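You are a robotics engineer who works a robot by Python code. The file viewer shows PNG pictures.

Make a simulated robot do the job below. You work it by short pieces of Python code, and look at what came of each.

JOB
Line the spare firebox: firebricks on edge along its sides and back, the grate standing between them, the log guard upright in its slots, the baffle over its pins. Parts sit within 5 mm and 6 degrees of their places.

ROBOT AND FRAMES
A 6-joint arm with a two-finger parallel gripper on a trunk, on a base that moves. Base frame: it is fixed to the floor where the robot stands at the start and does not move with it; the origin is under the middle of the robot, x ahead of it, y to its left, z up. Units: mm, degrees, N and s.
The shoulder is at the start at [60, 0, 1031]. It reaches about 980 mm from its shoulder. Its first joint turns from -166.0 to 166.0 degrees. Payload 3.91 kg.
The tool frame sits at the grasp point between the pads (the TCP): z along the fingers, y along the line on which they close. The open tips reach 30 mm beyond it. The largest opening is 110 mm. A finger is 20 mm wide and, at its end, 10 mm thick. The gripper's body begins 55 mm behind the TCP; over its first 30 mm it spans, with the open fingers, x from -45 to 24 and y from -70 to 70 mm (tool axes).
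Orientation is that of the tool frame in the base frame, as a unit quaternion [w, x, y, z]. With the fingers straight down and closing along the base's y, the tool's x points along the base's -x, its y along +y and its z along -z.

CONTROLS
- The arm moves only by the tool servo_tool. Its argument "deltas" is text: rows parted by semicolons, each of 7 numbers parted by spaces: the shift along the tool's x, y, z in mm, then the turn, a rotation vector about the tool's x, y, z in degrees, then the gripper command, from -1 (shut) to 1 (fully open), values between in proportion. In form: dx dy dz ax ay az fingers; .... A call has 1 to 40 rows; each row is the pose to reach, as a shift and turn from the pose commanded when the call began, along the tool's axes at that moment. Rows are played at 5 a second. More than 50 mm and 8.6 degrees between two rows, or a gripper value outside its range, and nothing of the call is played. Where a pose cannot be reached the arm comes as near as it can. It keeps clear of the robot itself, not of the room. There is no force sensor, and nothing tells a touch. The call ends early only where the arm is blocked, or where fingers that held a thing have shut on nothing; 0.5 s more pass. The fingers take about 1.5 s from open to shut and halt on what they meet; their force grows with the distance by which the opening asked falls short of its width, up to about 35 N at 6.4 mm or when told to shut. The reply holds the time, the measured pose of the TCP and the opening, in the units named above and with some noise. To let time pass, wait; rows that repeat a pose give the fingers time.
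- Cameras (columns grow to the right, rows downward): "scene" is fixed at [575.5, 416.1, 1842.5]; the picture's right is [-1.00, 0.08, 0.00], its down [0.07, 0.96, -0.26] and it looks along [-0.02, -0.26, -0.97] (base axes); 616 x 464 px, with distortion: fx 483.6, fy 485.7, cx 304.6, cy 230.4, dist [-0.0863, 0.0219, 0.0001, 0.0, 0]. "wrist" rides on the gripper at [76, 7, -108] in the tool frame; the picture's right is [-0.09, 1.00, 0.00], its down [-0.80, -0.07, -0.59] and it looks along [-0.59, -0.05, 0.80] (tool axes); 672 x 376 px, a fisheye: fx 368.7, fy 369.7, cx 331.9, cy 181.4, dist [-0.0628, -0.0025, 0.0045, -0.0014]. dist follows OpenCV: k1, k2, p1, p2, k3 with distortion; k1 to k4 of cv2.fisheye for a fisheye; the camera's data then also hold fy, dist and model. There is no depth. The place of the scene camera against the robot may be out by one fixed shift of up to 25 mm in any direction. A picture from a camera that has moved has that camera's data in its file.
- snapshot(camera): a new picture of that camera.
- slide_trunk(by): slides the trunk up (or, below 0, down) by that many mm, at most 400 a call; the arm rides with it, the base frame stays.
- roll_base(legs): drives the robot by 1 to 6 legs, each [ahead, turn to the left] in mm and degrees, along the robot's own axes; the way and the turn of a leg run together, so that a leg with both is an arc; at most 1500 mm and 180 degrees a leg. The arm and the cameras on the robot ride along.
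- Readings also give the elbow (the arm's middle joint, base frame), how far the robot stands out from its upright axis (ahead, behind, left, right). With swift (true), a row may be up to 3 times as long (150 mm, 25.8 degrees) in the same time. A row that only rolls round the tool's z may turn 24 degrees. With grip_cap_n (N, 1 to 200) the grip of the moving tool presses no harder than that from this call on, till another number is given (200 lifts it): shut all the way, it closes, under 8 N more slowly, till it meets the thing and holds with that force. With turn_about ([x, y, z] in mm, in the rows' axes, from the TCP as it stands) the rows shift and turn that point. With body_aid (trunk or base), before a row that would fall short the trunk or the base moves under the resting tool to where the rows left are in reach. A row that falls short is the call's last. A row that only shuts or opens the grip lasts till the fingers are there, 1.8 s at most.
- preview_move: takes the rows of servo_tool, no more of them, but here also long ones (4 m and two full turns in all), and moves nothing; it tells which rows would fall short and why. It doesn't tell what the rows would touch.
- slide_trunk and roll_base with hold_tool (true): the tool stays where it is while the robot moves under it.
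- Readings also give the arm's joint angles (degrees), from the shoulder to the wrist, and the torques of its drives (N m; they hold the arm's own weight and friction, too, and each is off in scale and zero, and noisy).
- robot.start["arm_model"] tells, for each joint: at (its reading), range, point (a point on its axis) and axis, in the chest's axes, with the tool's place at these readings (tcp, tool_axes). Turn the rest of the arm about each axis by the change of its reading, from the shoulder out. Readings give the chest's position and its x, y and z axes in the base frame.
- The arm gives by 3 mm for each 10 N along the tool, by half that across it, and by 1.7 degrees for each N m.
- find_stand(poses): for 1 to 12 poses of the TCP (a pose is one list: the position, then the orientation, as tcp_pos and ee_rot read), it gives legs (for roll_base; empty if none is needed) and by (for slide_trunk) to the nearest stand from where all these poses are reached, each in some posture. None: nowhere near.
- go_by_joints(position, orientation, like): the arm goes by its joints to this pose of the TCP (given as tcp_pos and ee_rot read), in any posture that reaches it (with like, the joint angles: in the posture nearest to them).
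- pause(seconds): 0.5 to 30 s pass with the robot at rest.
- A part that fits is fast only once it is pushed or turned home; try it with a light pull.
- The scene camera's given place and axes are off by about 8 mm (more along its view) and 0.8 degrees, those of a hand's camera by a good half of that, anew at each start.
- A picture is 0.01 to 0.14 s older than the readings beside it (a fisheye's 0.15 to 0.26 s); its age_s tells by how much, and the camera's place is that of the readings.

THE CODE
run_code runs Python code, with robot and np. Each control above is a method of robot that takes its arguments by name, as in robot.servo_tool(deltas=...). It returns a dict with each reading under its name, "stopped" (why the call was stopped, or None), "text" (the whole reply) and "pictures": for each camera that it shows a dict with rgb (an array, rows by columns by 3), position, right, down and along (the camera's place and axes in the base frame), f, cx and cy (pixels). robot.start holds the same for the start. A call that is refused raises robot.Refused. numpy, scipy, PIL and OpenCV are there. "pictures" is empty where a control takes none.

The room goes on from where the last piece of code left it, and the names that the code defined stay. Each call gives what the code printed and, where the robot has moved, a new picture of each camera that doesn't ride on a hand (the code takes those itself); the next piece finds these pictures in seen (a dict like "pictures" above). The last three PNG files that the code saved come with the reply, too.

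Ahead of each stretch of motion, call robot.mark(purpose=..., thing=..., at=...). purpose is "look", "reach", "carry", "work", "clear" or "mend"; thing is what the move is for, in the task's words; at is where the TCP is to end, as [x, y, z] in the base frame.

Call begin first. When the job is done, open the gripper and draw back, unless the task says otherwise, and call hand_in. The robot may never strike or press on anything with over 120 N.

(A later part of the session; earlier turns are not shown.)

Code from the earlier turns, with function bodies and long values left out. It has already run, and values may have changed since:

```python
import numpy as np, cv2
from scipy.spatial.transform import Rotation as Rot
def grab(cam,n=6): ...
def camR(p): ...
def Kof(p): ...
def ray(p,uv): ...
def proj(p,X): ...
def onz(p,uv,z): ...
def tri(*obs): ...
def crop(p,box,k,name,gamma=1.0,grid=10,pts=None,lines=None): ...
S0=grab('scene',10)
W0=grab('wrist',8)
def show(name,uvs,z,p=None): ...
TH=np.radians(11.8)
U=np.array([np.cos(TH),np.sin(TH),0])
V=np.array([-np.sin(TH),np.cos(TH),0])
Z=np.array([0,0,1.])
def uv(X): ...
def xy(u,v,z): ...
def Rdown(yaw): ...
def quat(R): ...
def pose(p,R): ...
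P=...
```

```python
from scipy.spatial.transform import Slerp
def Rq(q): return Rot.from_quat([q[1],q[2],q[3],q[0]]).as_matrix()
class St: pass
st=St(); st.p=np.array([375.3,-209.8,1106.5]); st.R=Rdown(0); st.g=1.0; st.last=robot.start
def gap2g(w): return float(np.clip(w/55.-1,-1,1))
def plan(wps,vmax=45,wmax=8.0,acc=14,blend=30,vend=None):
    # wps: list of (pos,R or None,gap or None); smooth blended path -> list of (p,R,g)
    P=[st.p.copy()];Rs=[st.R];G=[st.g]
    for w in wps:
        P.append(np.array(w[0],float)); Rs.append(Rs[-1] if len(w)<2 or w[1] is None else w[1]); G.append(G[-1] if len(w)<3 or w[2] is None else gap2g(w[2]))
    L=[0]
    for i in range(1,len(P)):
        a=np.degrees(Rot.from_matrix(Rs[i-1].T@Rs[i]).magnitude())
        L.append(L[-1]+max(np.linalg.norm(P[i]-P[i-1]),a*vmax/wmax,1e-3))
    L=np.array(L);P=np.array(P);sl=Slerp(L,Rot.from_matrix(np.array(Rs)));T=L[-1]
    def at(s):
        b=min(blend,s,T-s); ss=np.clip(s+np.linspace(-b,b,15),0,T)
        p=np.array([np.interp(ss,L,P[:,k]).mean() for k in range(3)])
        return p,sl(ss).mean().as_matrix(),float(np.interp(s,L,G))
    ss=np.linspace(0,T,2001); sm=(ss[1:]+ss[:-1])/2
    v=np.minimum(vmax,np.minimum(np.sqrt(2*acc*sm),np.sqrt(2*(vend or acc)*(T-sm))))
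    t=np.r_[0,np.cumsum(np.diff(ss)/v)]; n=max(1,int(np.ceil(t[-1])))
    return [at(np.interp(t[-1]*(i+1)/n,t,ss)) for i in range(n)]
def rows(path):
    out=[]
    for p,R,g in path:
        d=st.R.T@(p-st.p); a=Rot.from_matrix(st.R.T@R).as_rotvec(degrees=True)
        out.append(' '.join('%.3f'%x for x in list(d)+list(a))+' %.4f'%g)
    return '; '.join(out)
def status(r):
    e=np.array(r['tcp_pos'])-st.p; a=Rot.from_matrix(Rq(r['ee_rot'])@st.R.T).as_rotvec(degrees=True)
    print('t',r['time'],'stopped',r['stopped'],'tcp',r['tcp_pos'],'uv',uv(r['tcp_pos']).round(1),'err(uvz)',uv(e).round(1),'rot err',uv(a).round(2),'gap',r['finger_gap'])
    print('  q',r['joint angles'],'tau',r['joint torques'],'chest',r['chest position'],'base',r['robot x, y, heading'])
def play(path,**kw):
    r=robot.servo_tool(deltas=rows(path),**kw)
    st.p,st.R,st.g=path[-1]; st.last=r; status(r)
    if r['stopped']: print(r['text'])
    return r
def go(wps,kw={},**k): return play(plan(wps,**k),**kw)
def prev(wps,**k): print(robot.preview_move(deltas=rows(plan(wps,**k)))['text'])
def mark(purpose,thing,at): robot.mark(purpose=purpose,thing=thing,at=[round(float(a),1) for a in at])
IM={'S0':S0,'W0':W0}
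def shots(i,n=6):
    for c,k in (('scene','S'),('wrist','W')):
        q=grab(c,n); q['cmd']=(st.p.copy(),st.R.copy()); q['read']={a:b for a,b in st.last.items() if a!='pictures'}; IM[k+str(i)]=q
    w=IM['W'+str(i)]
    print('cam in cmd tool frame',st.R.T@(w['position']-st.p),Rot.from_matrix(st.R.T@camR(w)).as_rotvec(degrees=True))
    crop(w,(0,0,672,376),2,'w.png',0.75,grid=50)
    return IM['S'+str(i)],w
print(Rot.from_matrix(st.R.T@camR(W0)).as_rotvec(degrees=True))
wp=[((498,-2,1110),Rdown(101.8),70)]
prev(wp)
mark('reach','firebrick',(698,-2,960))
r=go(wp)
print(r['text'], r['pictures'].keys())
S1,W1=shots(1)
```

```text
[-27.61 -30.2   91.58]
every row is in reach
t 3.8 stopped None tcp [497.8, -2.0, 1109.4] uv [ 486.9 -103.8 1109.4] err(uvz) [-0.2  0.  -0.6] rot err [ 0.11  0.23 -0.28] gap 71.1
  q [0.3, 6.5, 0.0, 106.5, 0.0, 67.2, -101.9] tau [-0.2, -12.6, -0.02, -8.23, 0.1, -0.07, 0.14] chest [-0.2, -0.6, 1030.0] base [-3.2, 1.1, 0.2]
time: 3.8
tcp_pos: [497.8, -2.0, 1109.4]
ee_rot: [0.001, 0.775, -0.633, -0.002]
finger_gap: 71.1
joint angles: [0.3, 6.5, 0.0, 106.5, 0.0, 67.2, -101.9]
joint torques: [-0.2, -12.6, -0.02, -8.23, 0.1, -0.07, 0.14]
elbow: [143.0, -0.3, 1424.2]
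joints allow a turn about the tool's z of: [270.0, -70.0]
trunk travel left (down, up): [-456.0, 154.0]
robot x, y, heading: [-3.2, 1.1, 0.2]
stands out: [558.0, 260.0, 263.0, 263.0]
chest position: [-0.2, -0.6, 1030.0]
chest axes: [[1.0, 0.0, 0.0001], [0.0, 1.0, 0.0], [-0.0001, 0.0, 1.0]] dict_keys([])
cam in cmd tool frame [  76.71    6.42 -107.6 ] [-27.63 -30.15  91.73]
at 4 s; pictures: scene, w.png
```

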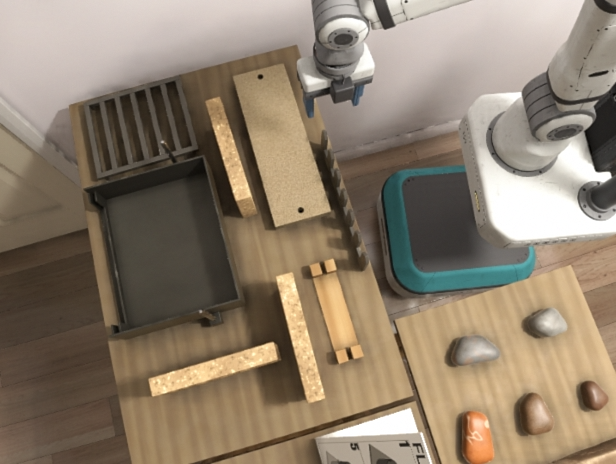

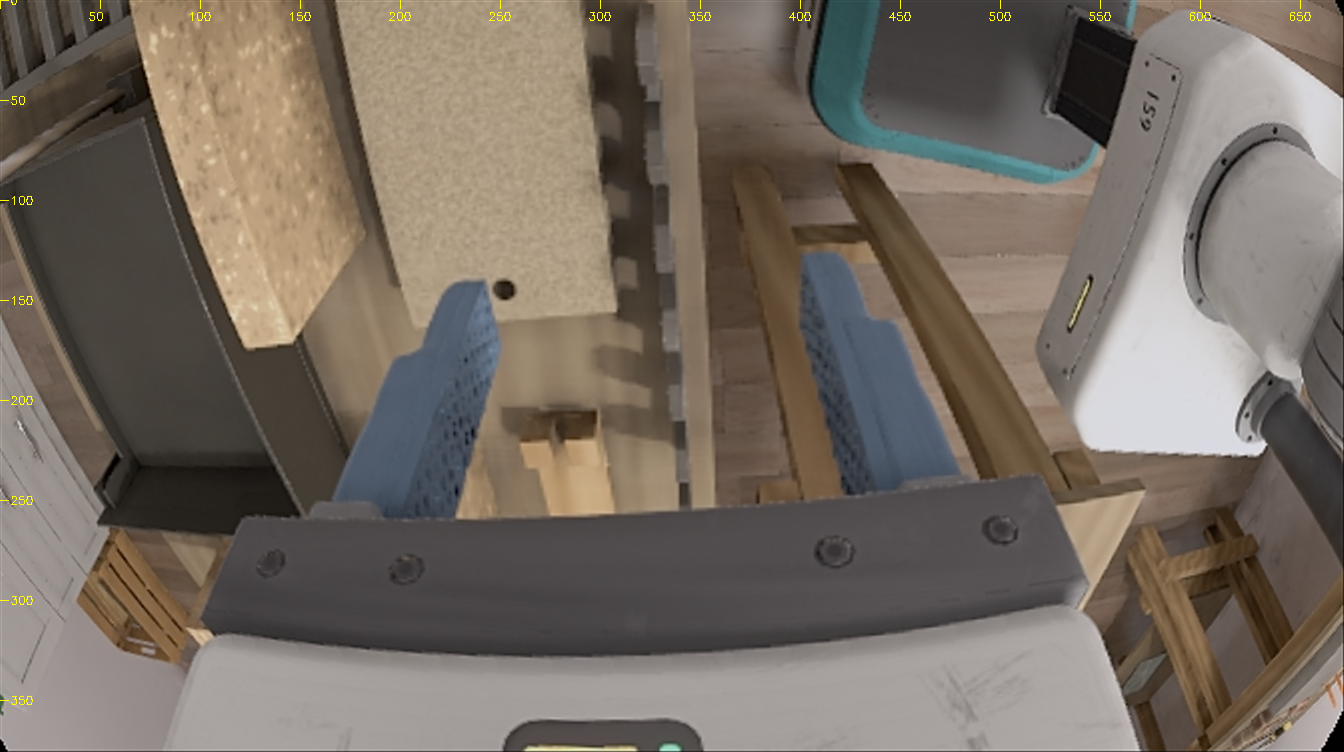

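```python
print('table edge',uv(onz(W1,[(347,10),(357,250)],848)),'chest corner',uv(onz(W1,[(520,180),(541,222),(570,15)],850)))
mark('reach','firebrick',(698,-2,960))
r=robot.roll_base(legs=[[200,0]])
print(r['text'])
st.last=r
st.p=st.p+np.array([200,0,0.])
S2,W2=shots(2)
```

```text
table edge [[ 470.8  -117.42  848.  ]
 [ 479.82  219.62  848.  ]] chest corner [[ 245.3   111.87  850.  ]
 [ 181.08  200.73  850.  ]
 [ 206.37 -123.83  850.  ]]
time: 5.9
tcp_pos: [700.7, -1.1, 1109.1]
ee_rot: [0.0, 0.775, -0.633, -0.002]
finger_gap: 71.1
joint angles: [0.2, 6.5, 0.0, 106.5, 0.0, 67.1, -101.8]
joint torques: [-0.14, -12.5, 0.18, -8.6, 0.04, 0.12, 0.07]
elbow: [347.8, -1.9, 1424.6]
trunk travel left (down, up): [-456.0, 154.0]
robot x, y, heading: [205.5, 0.6, 0.4]
stands out: [558.0, 260.0, 263.0, 263.0]
chest position: [201.9, 0.2, 1031.2]
chest axes: [[1.0, 0.0001, -0.0006], [-0.0001, 1.0, 0.0], [0.0006, 0.0, 1.0]]
cam in cmd tool frame [  76.26    3.67 -106.9 ] [-27.69 -30.12  91.79]
at 6 s; pictures: scene, w.png
```

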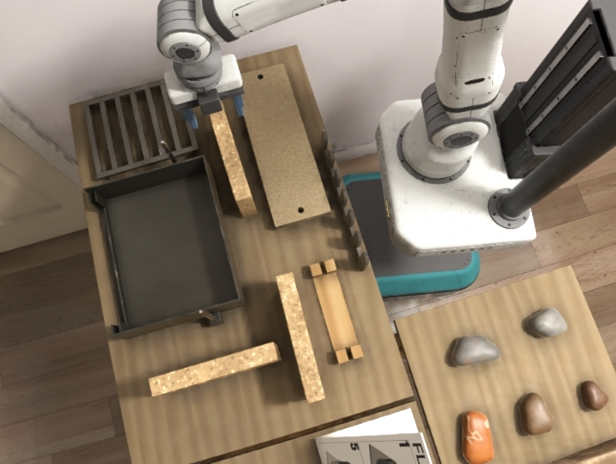

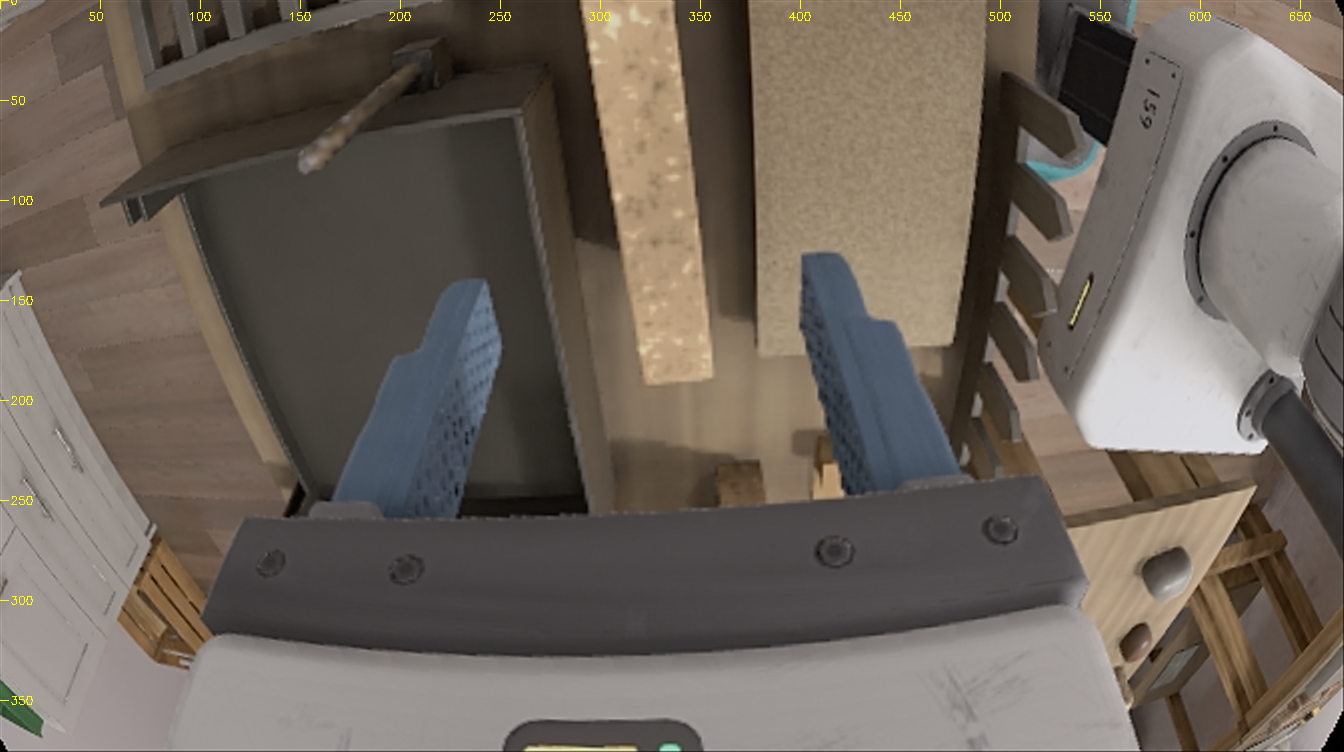

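```python
st.p=st.p+np.array([2.6,0.9,0])
crop(W2,(40,0,300,140),5,'a.png',0.55)
crop(W1,(0,20,200,290),5,'b.png',0.55)
crop(W2,(440,20,570,250),6,'c.png',0.55)
```

```text
at 6 s; pictures: a.png, b.png, c.png
```

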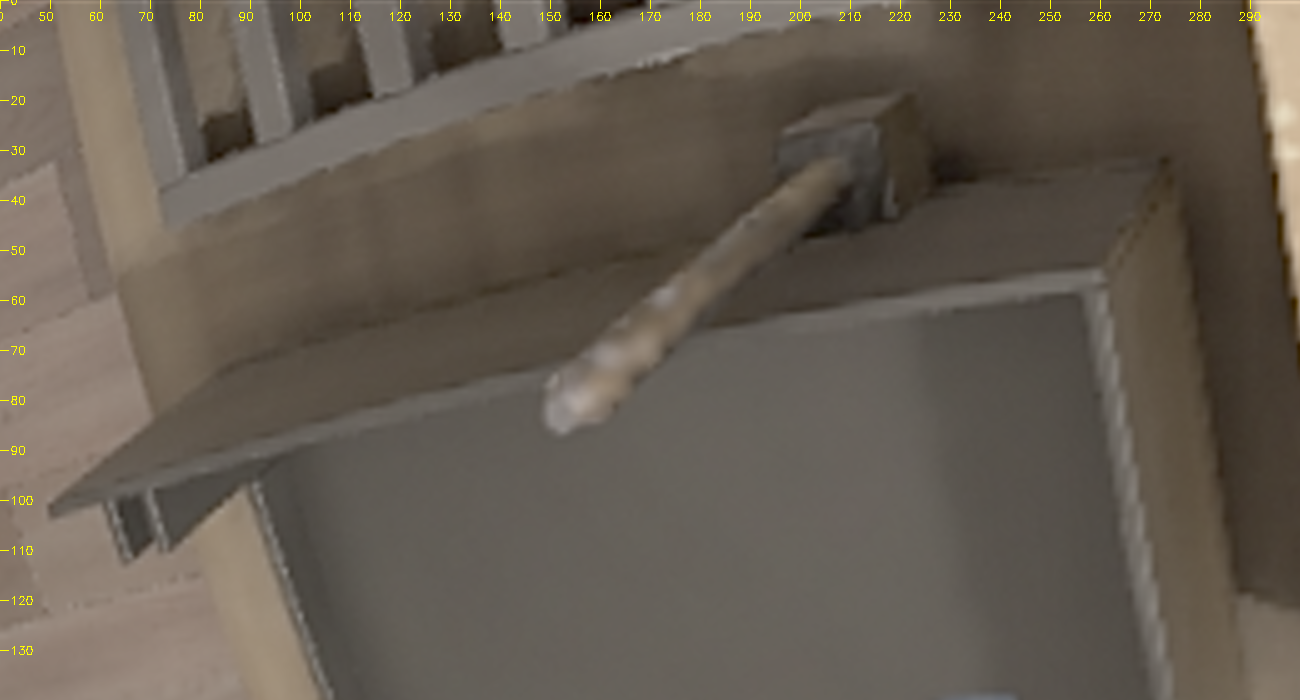

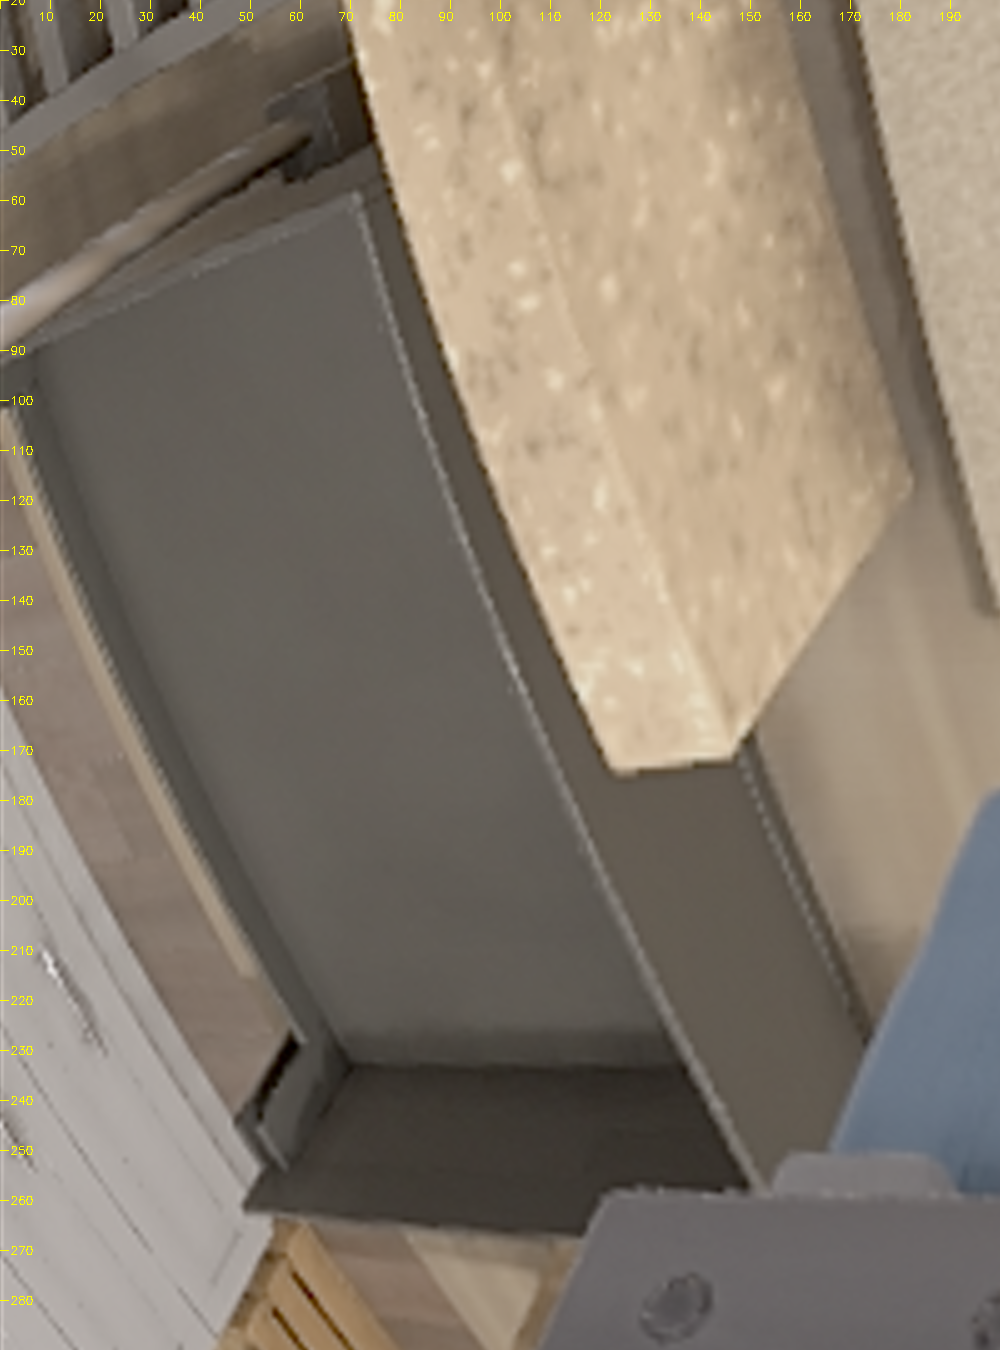

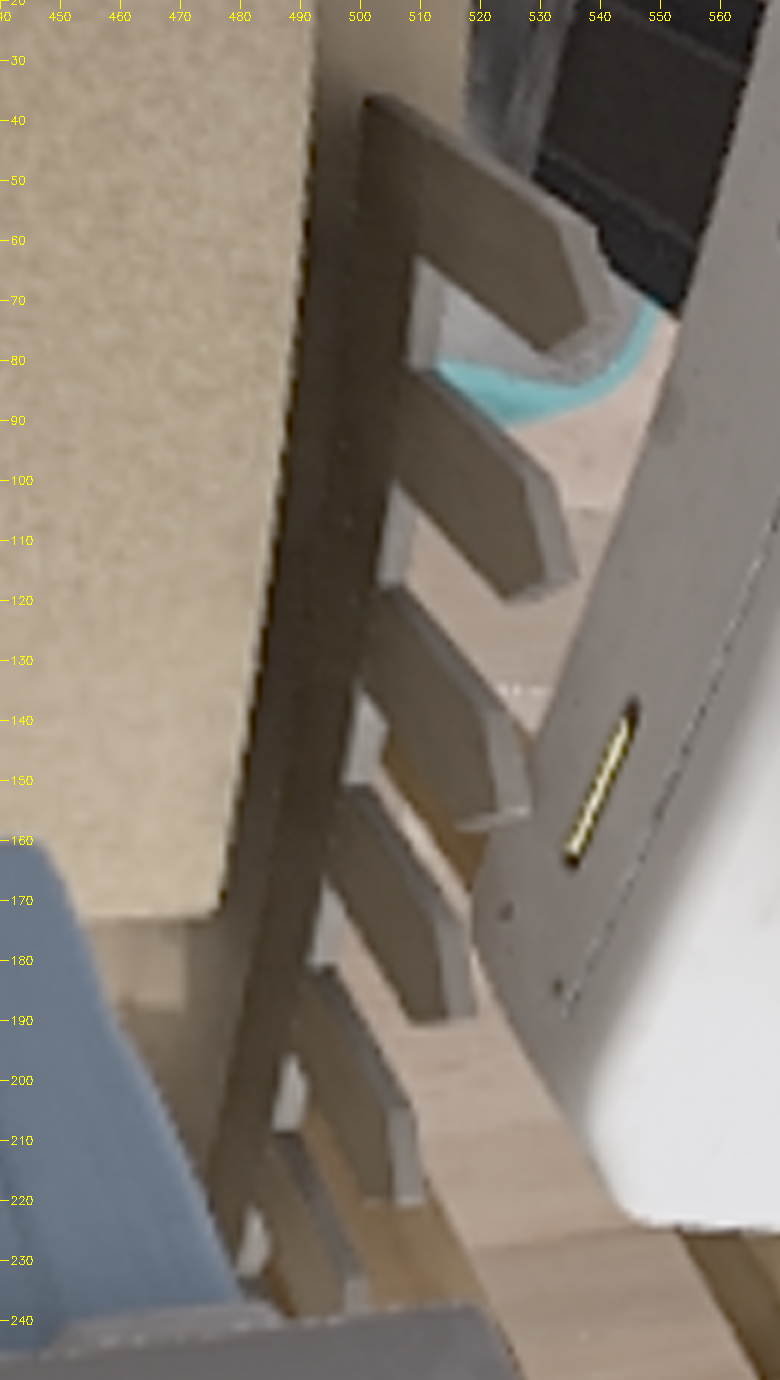

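```python
from scipy.optimize import least_squares
from scipy.ndimage import map_coordinates, gaussian_filter
RT=np.array([U,V,Z]).T
PR={}; PV={}
def par(n,v,s):
    PR[n]=(v,s); PV[n]=v
for k in 'xyz':
    par('s_t'+k,0,17); par('s_r'+k,0,0.6); par('h_t'+k,0,3.5); par('h_r'+k,0,0.35)
par('zt',848,30)
for n,v,s in [('bw',150,10),('bt',4,1.5),('bH',82,10),('bD',252,10),('bf',4,2),('c1',234,6),('ct',3,1),('sw',11,3),('cp',15,5),('cH',65,10),('sH',15,8),('pa',60,10),('pb',165,10),('pH',155,15),('pr',4,1.5),
  ('kL',230,5),('kT',31,3),('kH',114,6),('fL',370,10),('fW',120,6),('fT',25,8),('gL',224,10),('gW',189,10),('gH',35,10),('gb',12,3),('gr',12,3),('dL',296,8),('dT',8,3),('dH',90,10),('dS',78,10),('dB',30,10),('dw',24,4),('tu0',465,20),('tu1',1022,20),('tv0',-413,20),('tv1',416,20)]: par(n,v,s)
def obj(n,u,v,yaw,s=30,sy=3):
    par(n+'_u',u,s);par(n+'_v',v,s);par(n+'_y',yaw,sy)
obj('box',738,-3,0);obj('A0',683,-145,92);obj('B0',645,247,88.5);obj('C0',809,261,0);obj('baf0',573,-167,90);obj('gra0',862,-288,1);obj('gua0',484,2,90);obj('tab',0,0,0,0.01)
def oT(P,n):
    if n in HELD: return HELD[n](P)
    y=np.radians(P[n+'_y'])+TH;c,s=np.cos(y),np.sin(y)
    R=np.array([[c,-s,0],[s,c,0],[0,0,1]])
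    if n+'_rx' in P: R=R@rv([P[n+'_rx'],P[n+'_ry'],0])
    return R,xy(P[n+'_u'],P[n+'_v'],P['zt']+(eval(ZB[n],{},P) if n in ZB else 0))
HELD={};ZB={}
def rv(a): return cv2.Rodrigues(np.radians(np.array(a,float)))[0]
def g3(P,n): return np.array([P[n+'x'],P[n+'y'],P[n+'z']])
def cT(P,im):
    p=IM[im]
    if 'R0' not in p: p['R0']=camR(p)
    R=p['R0']
    if im[0]=='S': return R@rv(g3(P,'s_r')),p['position']+g3(P,'s_t')
    if im+'_tx' not in PR:
        for k in 'xyz': par(im+'_t'+k,0,0.5);par(im+'_r'+k,0,0.12)
    if im+'_tx' not in P: P=PV
    R=rv(g3(P,im+'_r'))@R
    return R@rv(g3(P,'h_r')),p['position']+R@g3(P,'h_t')+g3(P,im+'_t')
def cam(im):
    R,t=cT(PV,im);q=dict(IM[im]);q.update(position=t,right=R[:,0],down=R[:,1],along=R[:,2]);return q
_cc={}
def ev(P,e):
    if e not in _cc: _cc[e]=compile(e,'e','eval')
    return np.array(eval(_cc[e],{},P),float)
def wpt(o,e,P=None):
    P=P or PV;R,t=oT(P,o);return R@ev(P,e)+t
def cray(im,px): return ray(IM[im],px)@camR(IM[im])
PTS=[];EDG={}
def pt(im,o,e,px,s=0.8):
    d=cray(im,px)[0];a=np.cross([0,1,0],d);a/=np.linalg.norm(a);PTS.append((im,o,e,np.array([a,np.cross(d,a)])*IM[im]['f'],s,px));cT(PV,im)
def resid(P,detail=False):
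    C={};O={};out=[];det=[]
    def gc(im):
        if im not in C: C[im]=cT(P,im)
        return C[im]
    def gw(o,e):
        if o not in O: O[o]=oT(P,o)
        return O[o][0]@ev(P,e)+O[o][1]
    for im,o,e,B,s,px in PTS:
        R,t=gc(im);c=(gw(o,e)-t)@R;r=B@c/np.sqrt(c@c);out.append(r/s);det.append((im,o,e,r))
    for (im,o,e0,e1,rad),(D,s,px) in EDG.items():
        R,t=gc(im);a=(gw(o,e0)-t)@R;b=(gw(o,e1)-t)@R
        n=np.array([a[1]*b[2]-a[2]*b[1],a[2]*b[0]-a[0]*b[2],a[0]*b[1]-a[1]*b[0]]);nn=np.sqrt(n@n);n/=nn
        if rad:
            l=(b-a)/np.linalg.norm(b-a);m=a-l*(a@l);dd=np.linalg.norm(m);sn=float(ev(P,rad))/dd
            n=n*np.sqrt(1-sn*sn)-m/dd*sn
        r=D@n*IM[im]['f'];out.append(r/s);det.append((im,o,e0+'|'+e1+'|'+str(rad),r))
    return det if detail else np.concatenate(out)
SD={}
def solve(free=None,it=8,fs=1.5):
    names=[n for n in PR if free is None or free(n)]
    x=np.array([PV[n] for n in names],float);mu=np.array([PR[n][0] for n in names]);sg=np.array([PR[n][1] for n in names])
    def f(x):
        P=dict(PV);P.update(zip(names,x));return resid(P)
    for k in range(it):
        r=f(x)
        if k in(0,2):
            J=np.zeros((len(r),len(x)))
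            for i in range(len(x)):
                y=x.copy();y[i]+=1e-3;J[:,i]=(f(y)-r)/1e-3
        w=1/(1+(r/fs)**2) if k>1 else 1/np.sqrt(1+(r/fs/3)**2)
        H=J.T@(J*w[:,None])+np.diag(1/sg**2);x=x-np.linalg.solve(H,J.T@(w*r)+(x-mu)/sg**2)
    PV.update(zip(names,map(float,x)));SD.update(zip(names,np.sqrt(np.diag(np.linalg.inv(H)))))
    r=f(x);print('n',len(r),'rms',np.sqrt(np.mean(r**2)).round(2))
def pp(*pre):
    print('  '.join('%s=%.2f(%.2f)'%(n,PV[n],SD.get(n,-1)) for n in PV if (any(n.startswith(q) for q in pre) if pre else n[0]!='W')))
BR='-bt,-bw-bt,bH';BL='-bt,bw+bt,bH';FR='bD,-bw-bt,bH';FL='bD,bw+bt,bH'
for e,px in [(BR,(204,154.5)),(BL,(240.3,299.8)),(FR,(83,188)),(FL,(110.5,336)),('pa,-pb,pH',(162,141.5)),('pa,pb,pH',(200.2,311)),('-bt,bw+bt,0',(244.5,304.5)),('c1,-bw,cH',(96,190.7))]: pt('S0','box',e,px)
for e,px in [(BL,(632,251)),(FL,(596.5,322)),('-bt,bw+bt,0',(613.5,219)),('pa,pb,pH',(642,297))]: pt('W0','box',e,px)
for e,px in [(BR,(72,58.3)),(FL,(48.8,262)),('c1,bw,bf',(70,233)),('c1,bw,cH',(57.5,253.5))]: pt('W1','box',e,px)
for e,px in [(BR,(261,53.8)),('-bt,-bw-bt,0',(273.5,31.5)),(FR,(49.5,101)),('pa,-pb,pH',(152,82)),('c1,-bw+cp,cH',(74.5,110)),('c1+2*ct+sw,-bw+cp,cH',(65,112.7))]: pt('W2','box',e,px)
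def K(a,b,h=1,L='kL',T='kT',H='kH'): return '%d*%s/2,%d*%s/2,%s'%(a,L,b,T,H if h else '0')
for o,pxs in [('A0',[(205.2,100.6),(219.2,96.2),(250.5,196.5),(236,200.5)]),('B0',[(275.6,275.9),(292.3,271.6),(324.8,397.7),(307.5,402.8)]),('C0',[(273.5,341.2),(277.8,359.6),(151.8,396.4),(148,378.2)])]:
    for (a,b),px in zip([(-1,-1),(-1,1),(1,1),(1,-1)],pxs): pt('S0',o,K(a,b),px)
pt('S0','A0',K(1,-1,0),(243,217.5));pt('S0','A0',K(1,1,0),(257,213.5))
pt('W0','B0',K(-1,-1),(647,235));pt('W0','B0',K(-1,1),(652,220));pt('W0','A0',K(1,-1),(567,282));pt('W0','A0',K(1,1),(571,269))
pt('W1','A0',K(1,-1),(122.5,175));pt('W1','A0',K(1,1),(147,171.5));pt('W1','A0',K(1,1,0),(182.5,116.5))
pt('W2','A0',K(1,-1),(322,192.5));pt('W2','A0',K(1,1),(356.5,189))
def F(a,b,h=1): return K(a,b,h,'fL','fW','fT')
for (a,b),px in zip([(-1,-1),(-1,1),(1,1),(1,-1)],[(232.5,75.8),(283,62.8),(330.7,211),(275,227)]): pt('S0','baf0',F(a,b),px)
pt('S0','baf0','-pb,0,fT',(260,76.3),0.4);pt('S0','baf0','pb,0,fT',(300.4,209.7),0.4)
pt('W0','baf0','-pb,0,fT',(347.8,239.2),.5);pt('W0','baf0','pb,0,fT',(573.8,181.8),.5);pt('W1','baf0','pb,0,fT',(252,144.7),.5)
pt('W0','baf0',F(1,-1),(578.5,209));pt('W0','baf0',F(1,1),(589,144));pt('W1','baf0',F(1,1),(308,156));pt('W2','baf0',F(1,1),(476.5,172.5));pt('W2','baf0',F(1,-1),(379,178))
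def G(a,b,h=1): return K(a,b,h,'gL','gW','gH')
for (a,b),px in zip([(1,-1),(-1,-1),(-1,1),(1,1)],[(83.3,102.5),(178,75.5),(197.7,148.3),(96.7,178)]): pt('S0','gra0',G(a,b),px)
pt('W2','gra0',G(1,1),(72.5,46.7))
def tip(i,s): return '%d*(dL-dw)/6,%s*dT/2,dH'%(i,s)
for i,px in zip(range(-3,4),[(513.5,177),(548.3,168.6),(579.4,159.5),(606.8,151.7),(630.5,144.5),(651,138),(668.6,132.3)]): pt('W0','gua0',tip(i,0),px,1)
for i,px in zip(range(-3,2),[(537.5,73.5),(531,117),(523,156),(514.7,190.3),(506,220.7)]): pt('W2','gua0',tip(i,-1),px)
for i,px in zip(range(-2,2),[(536.3,116),(528.3,155.3),(519.3,190),(510.7,220.7)]): pt('W2','gua0',tip(i,1),px)
pt('W2','gua0','-dL/2,-dT/2,0',(500.7,36));pt('W0','gua0','-dL/2,dT/2,0',(477.5,132.7));pt('W0','gua0','dL/2,dT/2,0',(638,97.5))
pt('W2','gua0','-dL/2,-dT/2,dS',(533.3,58.5));pt('W2','gua0','-dL/2+dw,-dT/2,dB',(509.3,63))
pt('S0','gua0',tip(-3,0),(324.5,132),2);pt('S0','gua0',tip(3,0),(365,257),2)
pt('S0','tab','tu0,tv0,0',(296.5,44.5));pt('S0','tab','tu1,tv0,0',(68.5,104.5));pt('S0','tab','tu0,tv1,0',(413,395));pt('W0','tab','tu0,tv0,0',(261,172))
solve();pp()
for d in resid(PV,True):
    if np.abs(d[3]).max()>1.3: print(d)
```

```text
n 182 rms 0.46
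s_tx=8.32(4.77)  s_rx=0.39(0.25)  h_tx=2.25(1.42)  h_rx=0.20(0.14)  s_ty=11.32(4.71)  s_ry=0.10(0.26)  h_ty=-8.38(2.33)  h_ry=0.41(0.16)  s_tz=-6.89(5.44)  s_rz=0.34(0.25)  h_tz=-6.64(2.85)  h_rz=-0.21(0.19)  zt=842.42(4.03)  bw=148.81(1.31)  bt=3.93(1.10)  bH=82.25(1.26)  bD=250.33(2.02)  bf=6.23(1.69)  c1=233.27(2.56)  ct=3.03(0.87)  sw=11.12(2.01)  cp=21.59(1.70)  cH=62.74(1.99)  sH=15.00(8.00)  pa=60.64(1.43)  pb=165.82(0.91)  pH=155.25(1.77)  pr=4.00(1.50)  kL=229.86(1.51)  kT=31.45(0.58)  kH=112.40(1.15)  fL=371.65(2.24)  fW=120.02(1.05)  fT=32.71(1.00)  gL=226.62(2.37)  gW=192.56(2.62)  gH=26.19(2.66)  gb=12.00(3.00)  gr=12.00(3.00)  dL=292.99(1.85)  dT=6.83(0.63)  dH=90.85(1.04)  dS=79.54(1.80)  dB=29.32(2.09)  dw=22.63(1.02)  tu0=468.99(1.51)  tu1=1029.79(4.29)  tv0=-408.51(3.15)  tv1=423.13(3.90)  box_u=745.29(2.27)  box_v=0.58(1.69)  box_y=-0.51(0.26)  A0_u=688.64(1.76)  A0_v=-141.96(1.54)  A0_y=91.94(0.42)  B0_u=653.79(2.22)  B0_v=250.81(2.33)  B0_y=88.10(0.43)  C0_u=817.44(2.80)  C0_v=263.66(2.77)  C0_y=-0.14(0.46)  baf0_u=578.86(1.34)  baf0_v=-164.29(1.23)  baf0_y=89.67(0.27)  gra0_u=869.75(3.01)  gra0_v=-294.90(2.71)  gra0_y=0.62(0.43)  gua0_u=491.00(1.09)  gua0_v=7.50(1.07)  gua0_y=89.63(0.31)  tab_u=0.00(0.01)  tab_v=0.00(0.01)  tab_y=-0.34(0.28)
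('W1', 'box', 'c1,bw,bf', array([ 0.77, -1.47]))
at 6 s; pictures: none, as the robot has not moved
```

```python
W0['read']={a:b for a,b in robot.start.items() if a!='pictures'};S0['read']=W0['read']
for w in (W0,W1,W2):
    R=Rq(w['read']['ee_rot']);print(R.T@(w['position']-w['read']['tcp_pos']),Rot.from_matrix(R.T@camR(w)).as_rotvec(degrees=True))
MT=np.array([76.2,7.2,-108.2]);MR=Rot.from_rotvec([-27.63,-30.17,91.62],degrees=True).as_matrix()
def toolT(P,i):
    im='W%s'%i;p=IM[im];cT(PV,im)
    R=rv(g3(P,im+'_r'))@p['R0']@MR.T
    return R,p['position']+g3(P,im+'_t')-R@MT
def fl(im,gap,c=None):
    R,t=toolT(PV,im[1:]);c=c or cam(im);L=[]
    for s in(-1,1):
        q=np.array([[10,s*gap/2,-30],[10,s*gap/2,30],[-10,s*gap/2,30],[-10,s*gap/2,-30]])
        q=np.concatenate([np.linspace(q[i],q[i+1],8) for i in range(3)])
        L.append(proj(c,q@R.T+t))
        L.append(proj(c,np.array([[10,s*gap/2,30],[10,s*(gap/2+10),30]])@R.T+t))
    return L
crop(W2,(160,110,490,270),4,'a.png',0.7,lines=fl('W2',71.1))
crop(W0,(110,110,550,270),3,'b.png',0.7,lines=fl('W0',109.8))
crop(S1,(280,40,390,130),10,'c.png',0.7,lines=fl('S1',71.1))
```

```text
[  76.    8. -109.] [-27.61 -30.2   91.58]
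[  76.58    6.29 -108.32] [-27.42 -30.16  91.4 ]
[  76.29    6.4  -108.02] [-27.49 -30.01  91.51]
at 6 s; pictures: a.png, b.png, c.png
```

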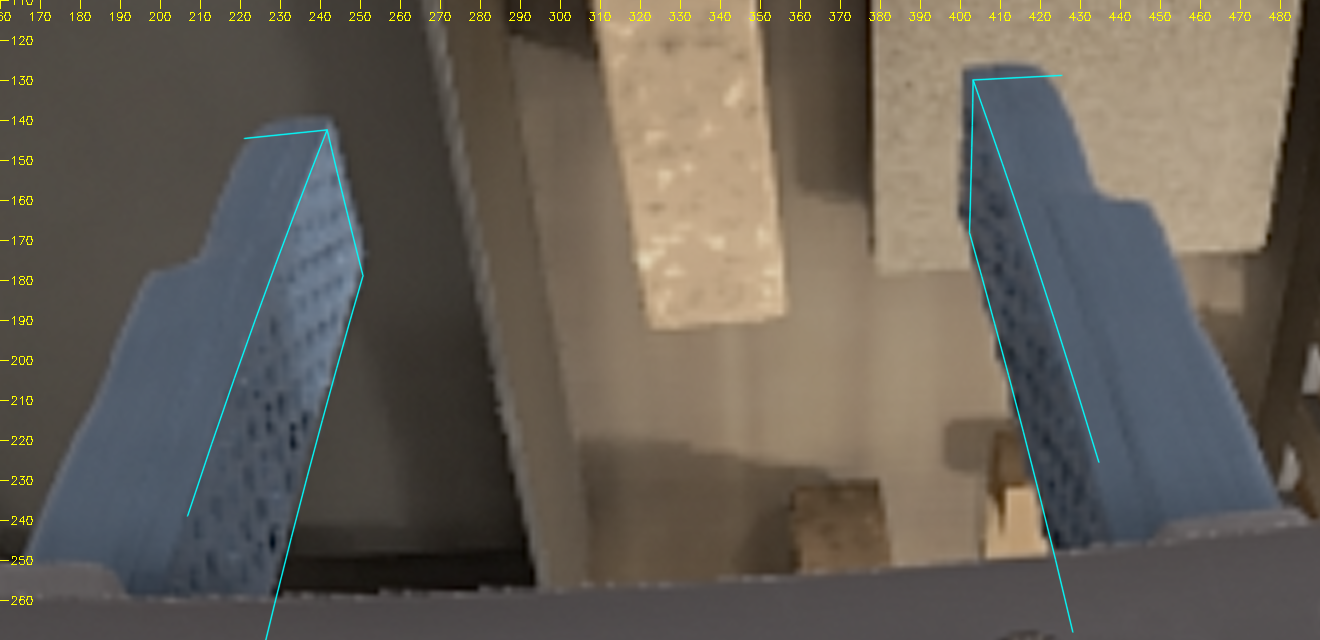

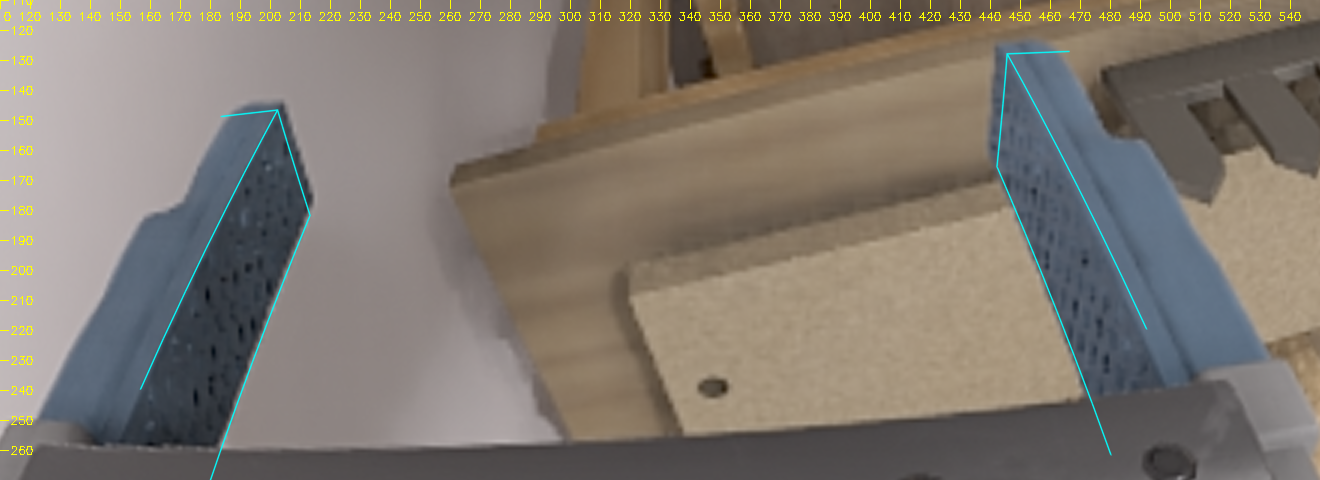

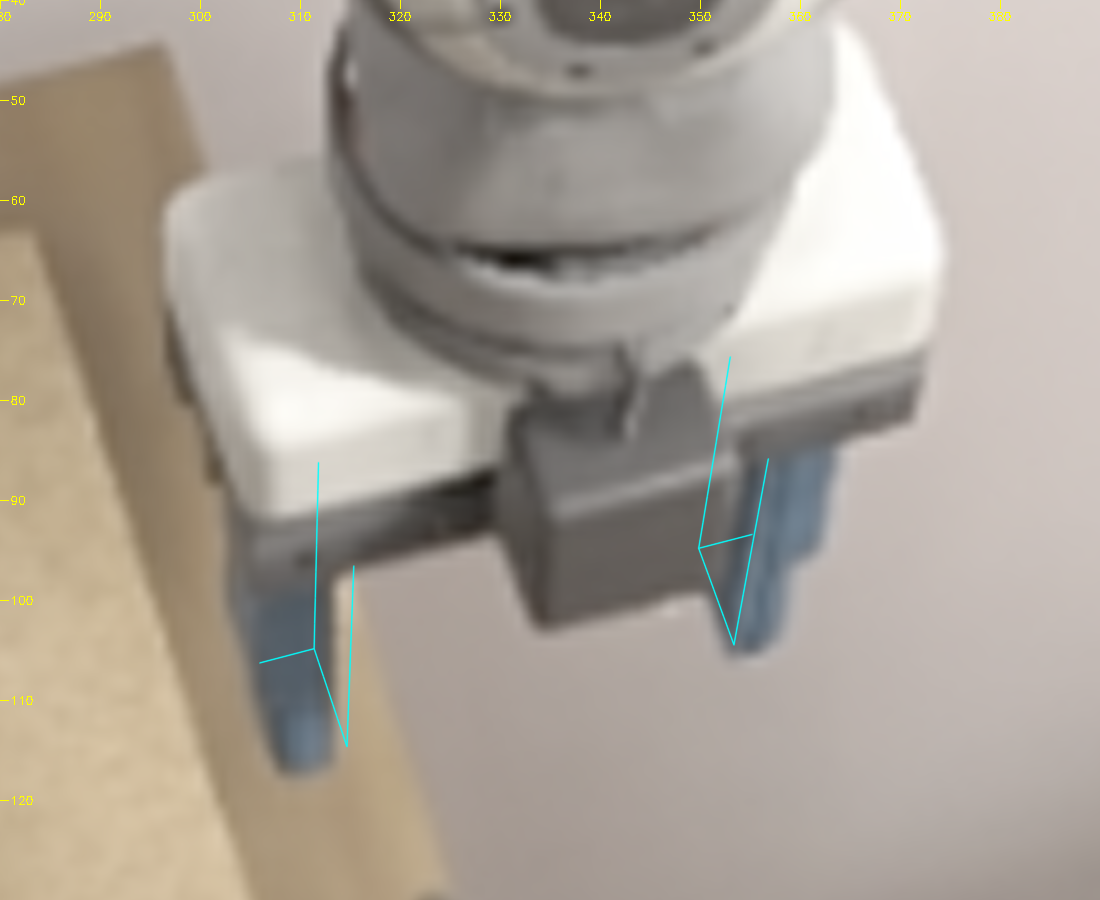

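```python
par('fx',10,0.3);par('fz',30,0.4);par('fg',0,0.3)
def addtool(i):
    HELD['T%s'%i]=(lambda P,i=i: toolT(P,i))
for i in range(3): addtool(i)
def FT(sx,sy,gap): return '%d*fx,%d*(%.2f+fg),fz'%(sx,sy,gap/2)
for (sx,sy),px in zip([(1,-1),(-1,-1),(1,1),(-1,1)],[(243,139.3),(251,174),(400.7,127),(400,164)]): pt('W2','T2',FT(sx,sy,71.0),px,1.0)
for (sx,sy),px in zip([(1,-1),(-1,-1),(1,1),(-1,1)],[(204.5,144),(214.5,177),(442,124.7),(440,160)]): pt('W0','T0',FT(sx,sy,109.9),px,1.0)
pt('S1','T1',FT(-1,-1,71),(313.3,116.3),1.2);pt('S1','T1',FT(-1,1,71),(352.6,105.8),1.2)
# solids: name -> list of (a0,a1,b0,b1,z0,z1) expressions
SOL={'box':[('-bt','0','-bw-bt','bw+bt','0','bH'),('-bt','bD','-bw-bt','-bw','0','bH'),('-bt','bD','bw','bw+bt','0','bH'),('0','bD','-bw','bw','0','bf'),
 ('c1','c1+ct','-bw','-bw+cp','bf','cH'),('c1','c1+ct','bw-cp','bw','bf','cH'),('c1+ct+sw','c1+2*ct+sw','-bw','-bw+cp','bf','cH'),('c1+ct+sw','c1+2*ct+sw','bw-cp','bw','bf','cH'),('c1','c1+ct','-bw+cp','bw-cp','bf','sH'),
 ('pa-5','pa+5','pb-5','pb+5','0','pH'),('pa-5','pa+5','-pb-5','-pb+5','0','pH'),('pa-11','pa+11','bw+bt','pb+11','0','32'),('pa-11','pa+11','-pb-11','-bw-bt','0','32')],
 'k':[('-kL/2','kL/2','-kT/2','kT/2','0','kH')],'baf':[('-fL/2','fL/2','-fW/2','fW/2','0','fT')],
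 'gra':[('-gL/2','gL/2','-gW/2','-gW/2+gr','gH-10','gH'),('-gL/2','gL/2','gW/2-gr','gW/2','gH-10','gH')]+[('%d*(gL-gb)/6-gb/2'%i,'%d*(gL-gb)/6+gb/2'%i,'-gW/2+gr','gW/2-gr','gH-10','gH') for i in range(-3,4)],
 'gua':[('-dL/2','dL/2','-dT/2','dT/2','0','dB')]+[('%d*(dL-dw)/6-dw/2'%i,'%d*(dL-dw)/6+dw/2'%i,'-dT/2','dT/2','dB','dS+3') for i in range(-3,4)]}
def kind(o): return 'k' if o[0] in 'ABC' else o[:3]
def hidden(X,c,objs,grow=-0.3,skip=None):
    h=np.zeros(len(X),bool)
    for o in objs:
        if o==skip: continue
        R,t=oT(PV,o);a=(X-t)@R;d=(c-t)@R-a;d=np.where(np.abs(d)<1e-9,1e-9,d)
        for s in SOL[kind(o)]:
            b=ev(PV,','.join(s)).reshape(3,2)+[-grow,grow]
            t0=(b[:,0]-a)/d;t1=(b[:,1]-a)/d;lo=np.minimum(t0,t1).max(1);hi=np.maximum(t0,t1).min(1)
            h|=(hi>np.maximum(lo,0))&(lo<1)
    return h
def getmask(im):
    p=IM[im]
    if 'mask' not in p:
        m=np.zeros(p['rgb'].shape[:2],np.uint8);a=p['f32']
        m[(a[...,2]>a[...,0]*1.2+4)]=1
        m=cv2.morphologyEx(cv2.morphologyEx(m,cv2.MORPH_OPEN,np.ones((3,3))),cv2.MORPH_CLOSE,np.ones((9,9)))
        if im[0]=='W': cv2.fillPoly(m,[np.array([(78,376),(100,318),(95,295),(108,250),(300,252),(450,238),(540,228),(558,285),(550,310),(580,376)])],1)
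        p['mask']=cv2.dilate(m,np.ones((9,9)))
        p['lin']=gaussian_filter((a/255)**1.6,(0.5,0.5,0))
    return p['mask']
def edge(im,o,e0,e1,objs,w=2.5,rad=None,thr=0.004,s=0.35,sign=0,trim=3,rng=(0,1)):
    c=cam(im);m=getmask(im);L=IM[im]['lin'];A=wpt(o,e0);B=wpt(o,e1)
    EDG.pop((im,o,e0,e1,rad),None)
    if rad:
        n=np.cross(A-c['position'],B-c['position']);n/=np.linalg.norm(n);A=A+n*ev(PV,rad);B=B+n*ev(PV,rad)
    t=np.linspace(rng[0],rng[1],200);X=A+np.outer(t,B-A)
    dd=X-c['position'];ok=(dd@c['along'])/np.linalg.norm(dd,axis=1)>0.3
    if ok.sum()<5: return 0
    t=t[ok];px=proj(c,X[ok]);sl=np.r_[0,np.cumsum(np.linalg.norm(np.diff(px,axis=0),axis=1))]
    if sl[-1]<2*trim+1: return 0
    t=np.interp(np.arange(trim,sl[-1]-trim,3.0),sl,t);X=A+np.outer(t,B-A);px=proj(c,X);tg=proj(c,X+(B-A)*1e-3)-px;tg/=np.linalg.norm(tg,axis=1)[:,None];nr=tg[:,::-1]*[1,-1]
    H,W=m.shape;ok=(px[:,0]>4)&(px[:,0]<W-5)&(px[:,1]>4)&(px[:,1]<H-5)
    ok[ok]&=m[px[ok,1].round().astype(int),px[ok,0].round().astype(int)]==0
    if not rad: ok&=~hidden(X,c['position'],[o] if kind(o) in SOL else [])
    ok&=~hidden(X,c['position'],objs,grow=-0.3,skip=o)
    out=[];off=[];ds=np.arange(-w-0.5,w+0.51,0.125)
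    for p0,t0,n0 in zip(px[ok],tg[ok],nr[ok]):
        q=p0+ds[:,None,None]*n0+np.linspace(-1.5,1.5,4)[None,:,None]*t0
        pr=cv2.remap(L,q[...,0].astype(np.float32),q[...,1].astype(np.float32),cv2.INTER_CUBIC).mean(1)
        g=pr[8:]-pr[:-8];mag=np.linalg.norm(g,axis=1) if not sign else np.maximum(0,sign*g.sum(1)/1.73);mag=gaussian_filter(mag,1.5,mode='nearest')
        i=mag.argmax()
        if 0<i<len(mag)-1 and mag[i]>thr: out.append(p0+n0*ds[4+i]);off.append(ds[4+i])
    if len(out)<2: return 0
    out=np.array(out);EDG[(im,o,e0,e1,rad)]=(cray(im,out),s*max(1,np.sqrt(len(out)/2.)),out)
    return len(out)
def boxedges(s,which='tvb'):
    a,b,z=s[0:2],s[2:4],s[4:6];E=[];cs=[(0,0),(1,0),(1,1),(0,1)]
    f=lambda c,k:'%s,%s,%s'%(a[c[0]],b[c[1]],z[k])
    for i in range(4):
        if 't' in which:E.append((f(cs[i],1),f(cs[(i+1)%4],1)))
        if 'b' in which:E.append((f(cs[i],0),f(cs[(i+1)%4],0)))
        if 'v' in which:E.append((f(cs[i],0),f(cs[i],1)))
    return E
def prune(th=0.7):
    for k in list(EDG):
        D,s,px=EDG[k]
        if len(D)<5: continue
        n=np.cross(D[0],D[-1]);n/=np.linalg.norm(n);r=D@n*IM[k[0]]['f'];x=D@(D[-1]-D[0]);x=(x-x.mean())/(np.ptp(x)+1e-9);w=np.ones(len(r));res=r-np.median(r)
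        for j in range(12):
            cf=np.polyfit(x,r,1,w=np.sqrt(w));res=r-np.polyval(cf,x);w=1/(np.abs(res)+0.1)
        ok=np.abs(res)<th
        if ok.mean()<0.55: del EDG[k]
        else: EDG[k]=(D[ok],s,px[ok])
def measure(im,objs,only=None,w=2.5):
    for o in (only or objs):
        k=kind(o)
        if k=='k' or k=='baf':
            for e0,e1 in boxedges(SOL[k][0],'tv' if k=='k' else 't'): edge(im,o,e0,e1,objs,w,thr=0.04 if k=='k' else 0.02)
        elif k=='box':
            # thin bright rims: signed edges (bright side lies inside the rim)
            for i in (0,1,2,4,5,6,7,8):
                for e0,e1 in boxedges(SOL[k][i],'t'): edge(im,o,e0,e1,objs,min(w,2),sign=1,thr=0.008,s=0.5)
            if im[0]=='W':
                for e0,e1 in [('bD,-bw-bt,0',FR),('bD,bw,0','bD,bw,bH'),('bD,bw+bt,0',FL)]: edge(im,o,e0,e1,objs,2,thr=0.02,s=0.7)
        elif k=='gra':
            for s in SOL[k]:
                for e0,e1 in boxedges(s,'t'):
                    if np.linalg.norm(ev(PV,e0)-ev(PV,e1))>50 and not ('gr' in e0 and 'gb' not in e0): edge(im,o,e0,e1,objs,2,thr=0.015,s=0.6,sign=1)
def wire(im,objs,c=None,draw=None):
    c=c or cam(im);L=[]
    for o in (draw or objs):
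        for s in SOL[kind(o)]:
            for e0,e1 in boxedges(s):
                X=np.linspace(wpt(o,e0),wpt(o,e1),25);dd=X-c['position'];v=~hidden(X,c['position'],objs)&((dd@c['along'])/np.linalg.norm(dd,axis=1)>0.3);px=proj(c,X)
                L+=[px[i:i+2] for i in range(24) if v[i] and v[i+1]]
    return L
def epts(im): 
    l=[v[2] for k,v in EDG.items() if k[0]==im]
    return np.concatenate(l) if l else None
solve()
O0=['box','A0','B0','C0','baf0','gra0','gua0']
for rep in range(2):
    for im in('S0','W0','W1','W2'): measure(im,O0)
    prune();solve(fs=0.6)
pp()
crop(S0,(60,50,380,410),4,'a.png',0.6,pts=epts('S0'),lines=wire('S0',O0),grid=20)
crop(W2,(30,0,560,270),3,'b.png',0.6,pts=epts('W2'),lines=wire('W2',O0),grid=20)
crop(W1,(0,0,400,280),3.5,'c.png',0.6,pts=epts('W1'),lines=wire('W1',O0),grid=20)
```

```text
n 202 rms 0.46
n 2632 rms 0.31
n 2759 rms 0.32
s_tx=7.85(2.76)  s_rx=0.65(0.15)  h_tx=2.59(0.39)  h_rx=0.23(0.10)  s_ty=15.26(2.57)  s_ry=0.06(0.16)  h_ty=-6.32(0.43)  h_ry=0.41(0.11)  s_tz=-7.23(2.85)  s_rz=0.39(0.16)  h_tz=-9.93(1.01)  h_rz=-0.24(0.13)  zt=845.79(1.58)  bw=149.86(0.48)  bt=3.65(0.24)  bH=82.99(1.08)  bD=251.77(1.22)  bf=4.51(1.91)  c1=233.85(1.04)  ct=3.11(0.39)  sw=10.93(0.59)  cp=21.60(0.86)  cH=63.28(1.32)  sH=23.14(1.38)  pa=61.89(0.97)  pb=166.10(0.51)  pH=154.64(1.88)  pr=4.00(1.50)  kL=229.21(0.79)  kT=31.58(0.19)  kH=111.88(1.06)  fL=372.11(0.95)  fW=120.39(0.37)  fT=31.99(1.06)  gL=228.04(1.05)  gW=191.39(1.64)  gH=24.81(1.32)  gb=11.42(0.35)  gr=12.00(3.00)  dL=293.10(1.42)  dT=6.74(0.65)  dH=90.94(1.11)  dS=79.51(1.87)  dB=29.09(2.19)  dw=22.76(1.07)  tu0=468.88(1.30)  tu1=1029.81(2.96)  tv0=-407.61(2.43)  tv1=423.08(2.95)  box_u=744.04(0.86)  box_v=0.94(1.10)  box_y=-0.39(0.17)  A0_u=688.18(0.65)  A0_v=-141.70(0.84)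  A0_y=91.92(0.18)  B0_u=654.33(1.22)  B0_v=250.99(1.49)  B0_y=88.29(0.25)  C0_u=817.04(1.44)  C0_v=263.16(1.72)  C0_y=-0.13(0.26)  baf0_u=578.57(0.59)  baf0_v=-164.31(0.70)  baf0_y=89.62(0.17)  gra0_u=869.11(1.32)  gra0_v=-294.70(1.41)  gra0_y=0.67(0.26)  gua0_u=490.36(0.74)  gua0_v=7.30(0.87)  gua0_y=89.64(0.27)  tab_u=0.00(0.01)  tab_v=0.00(0.01)  tab_y=-0.45(0.21)  fx=9.82(0.18)  fz=30.05(0.40)  fg=-0.01(0.24)
at 6 s; pictures: a.png, b.png, c.png
```

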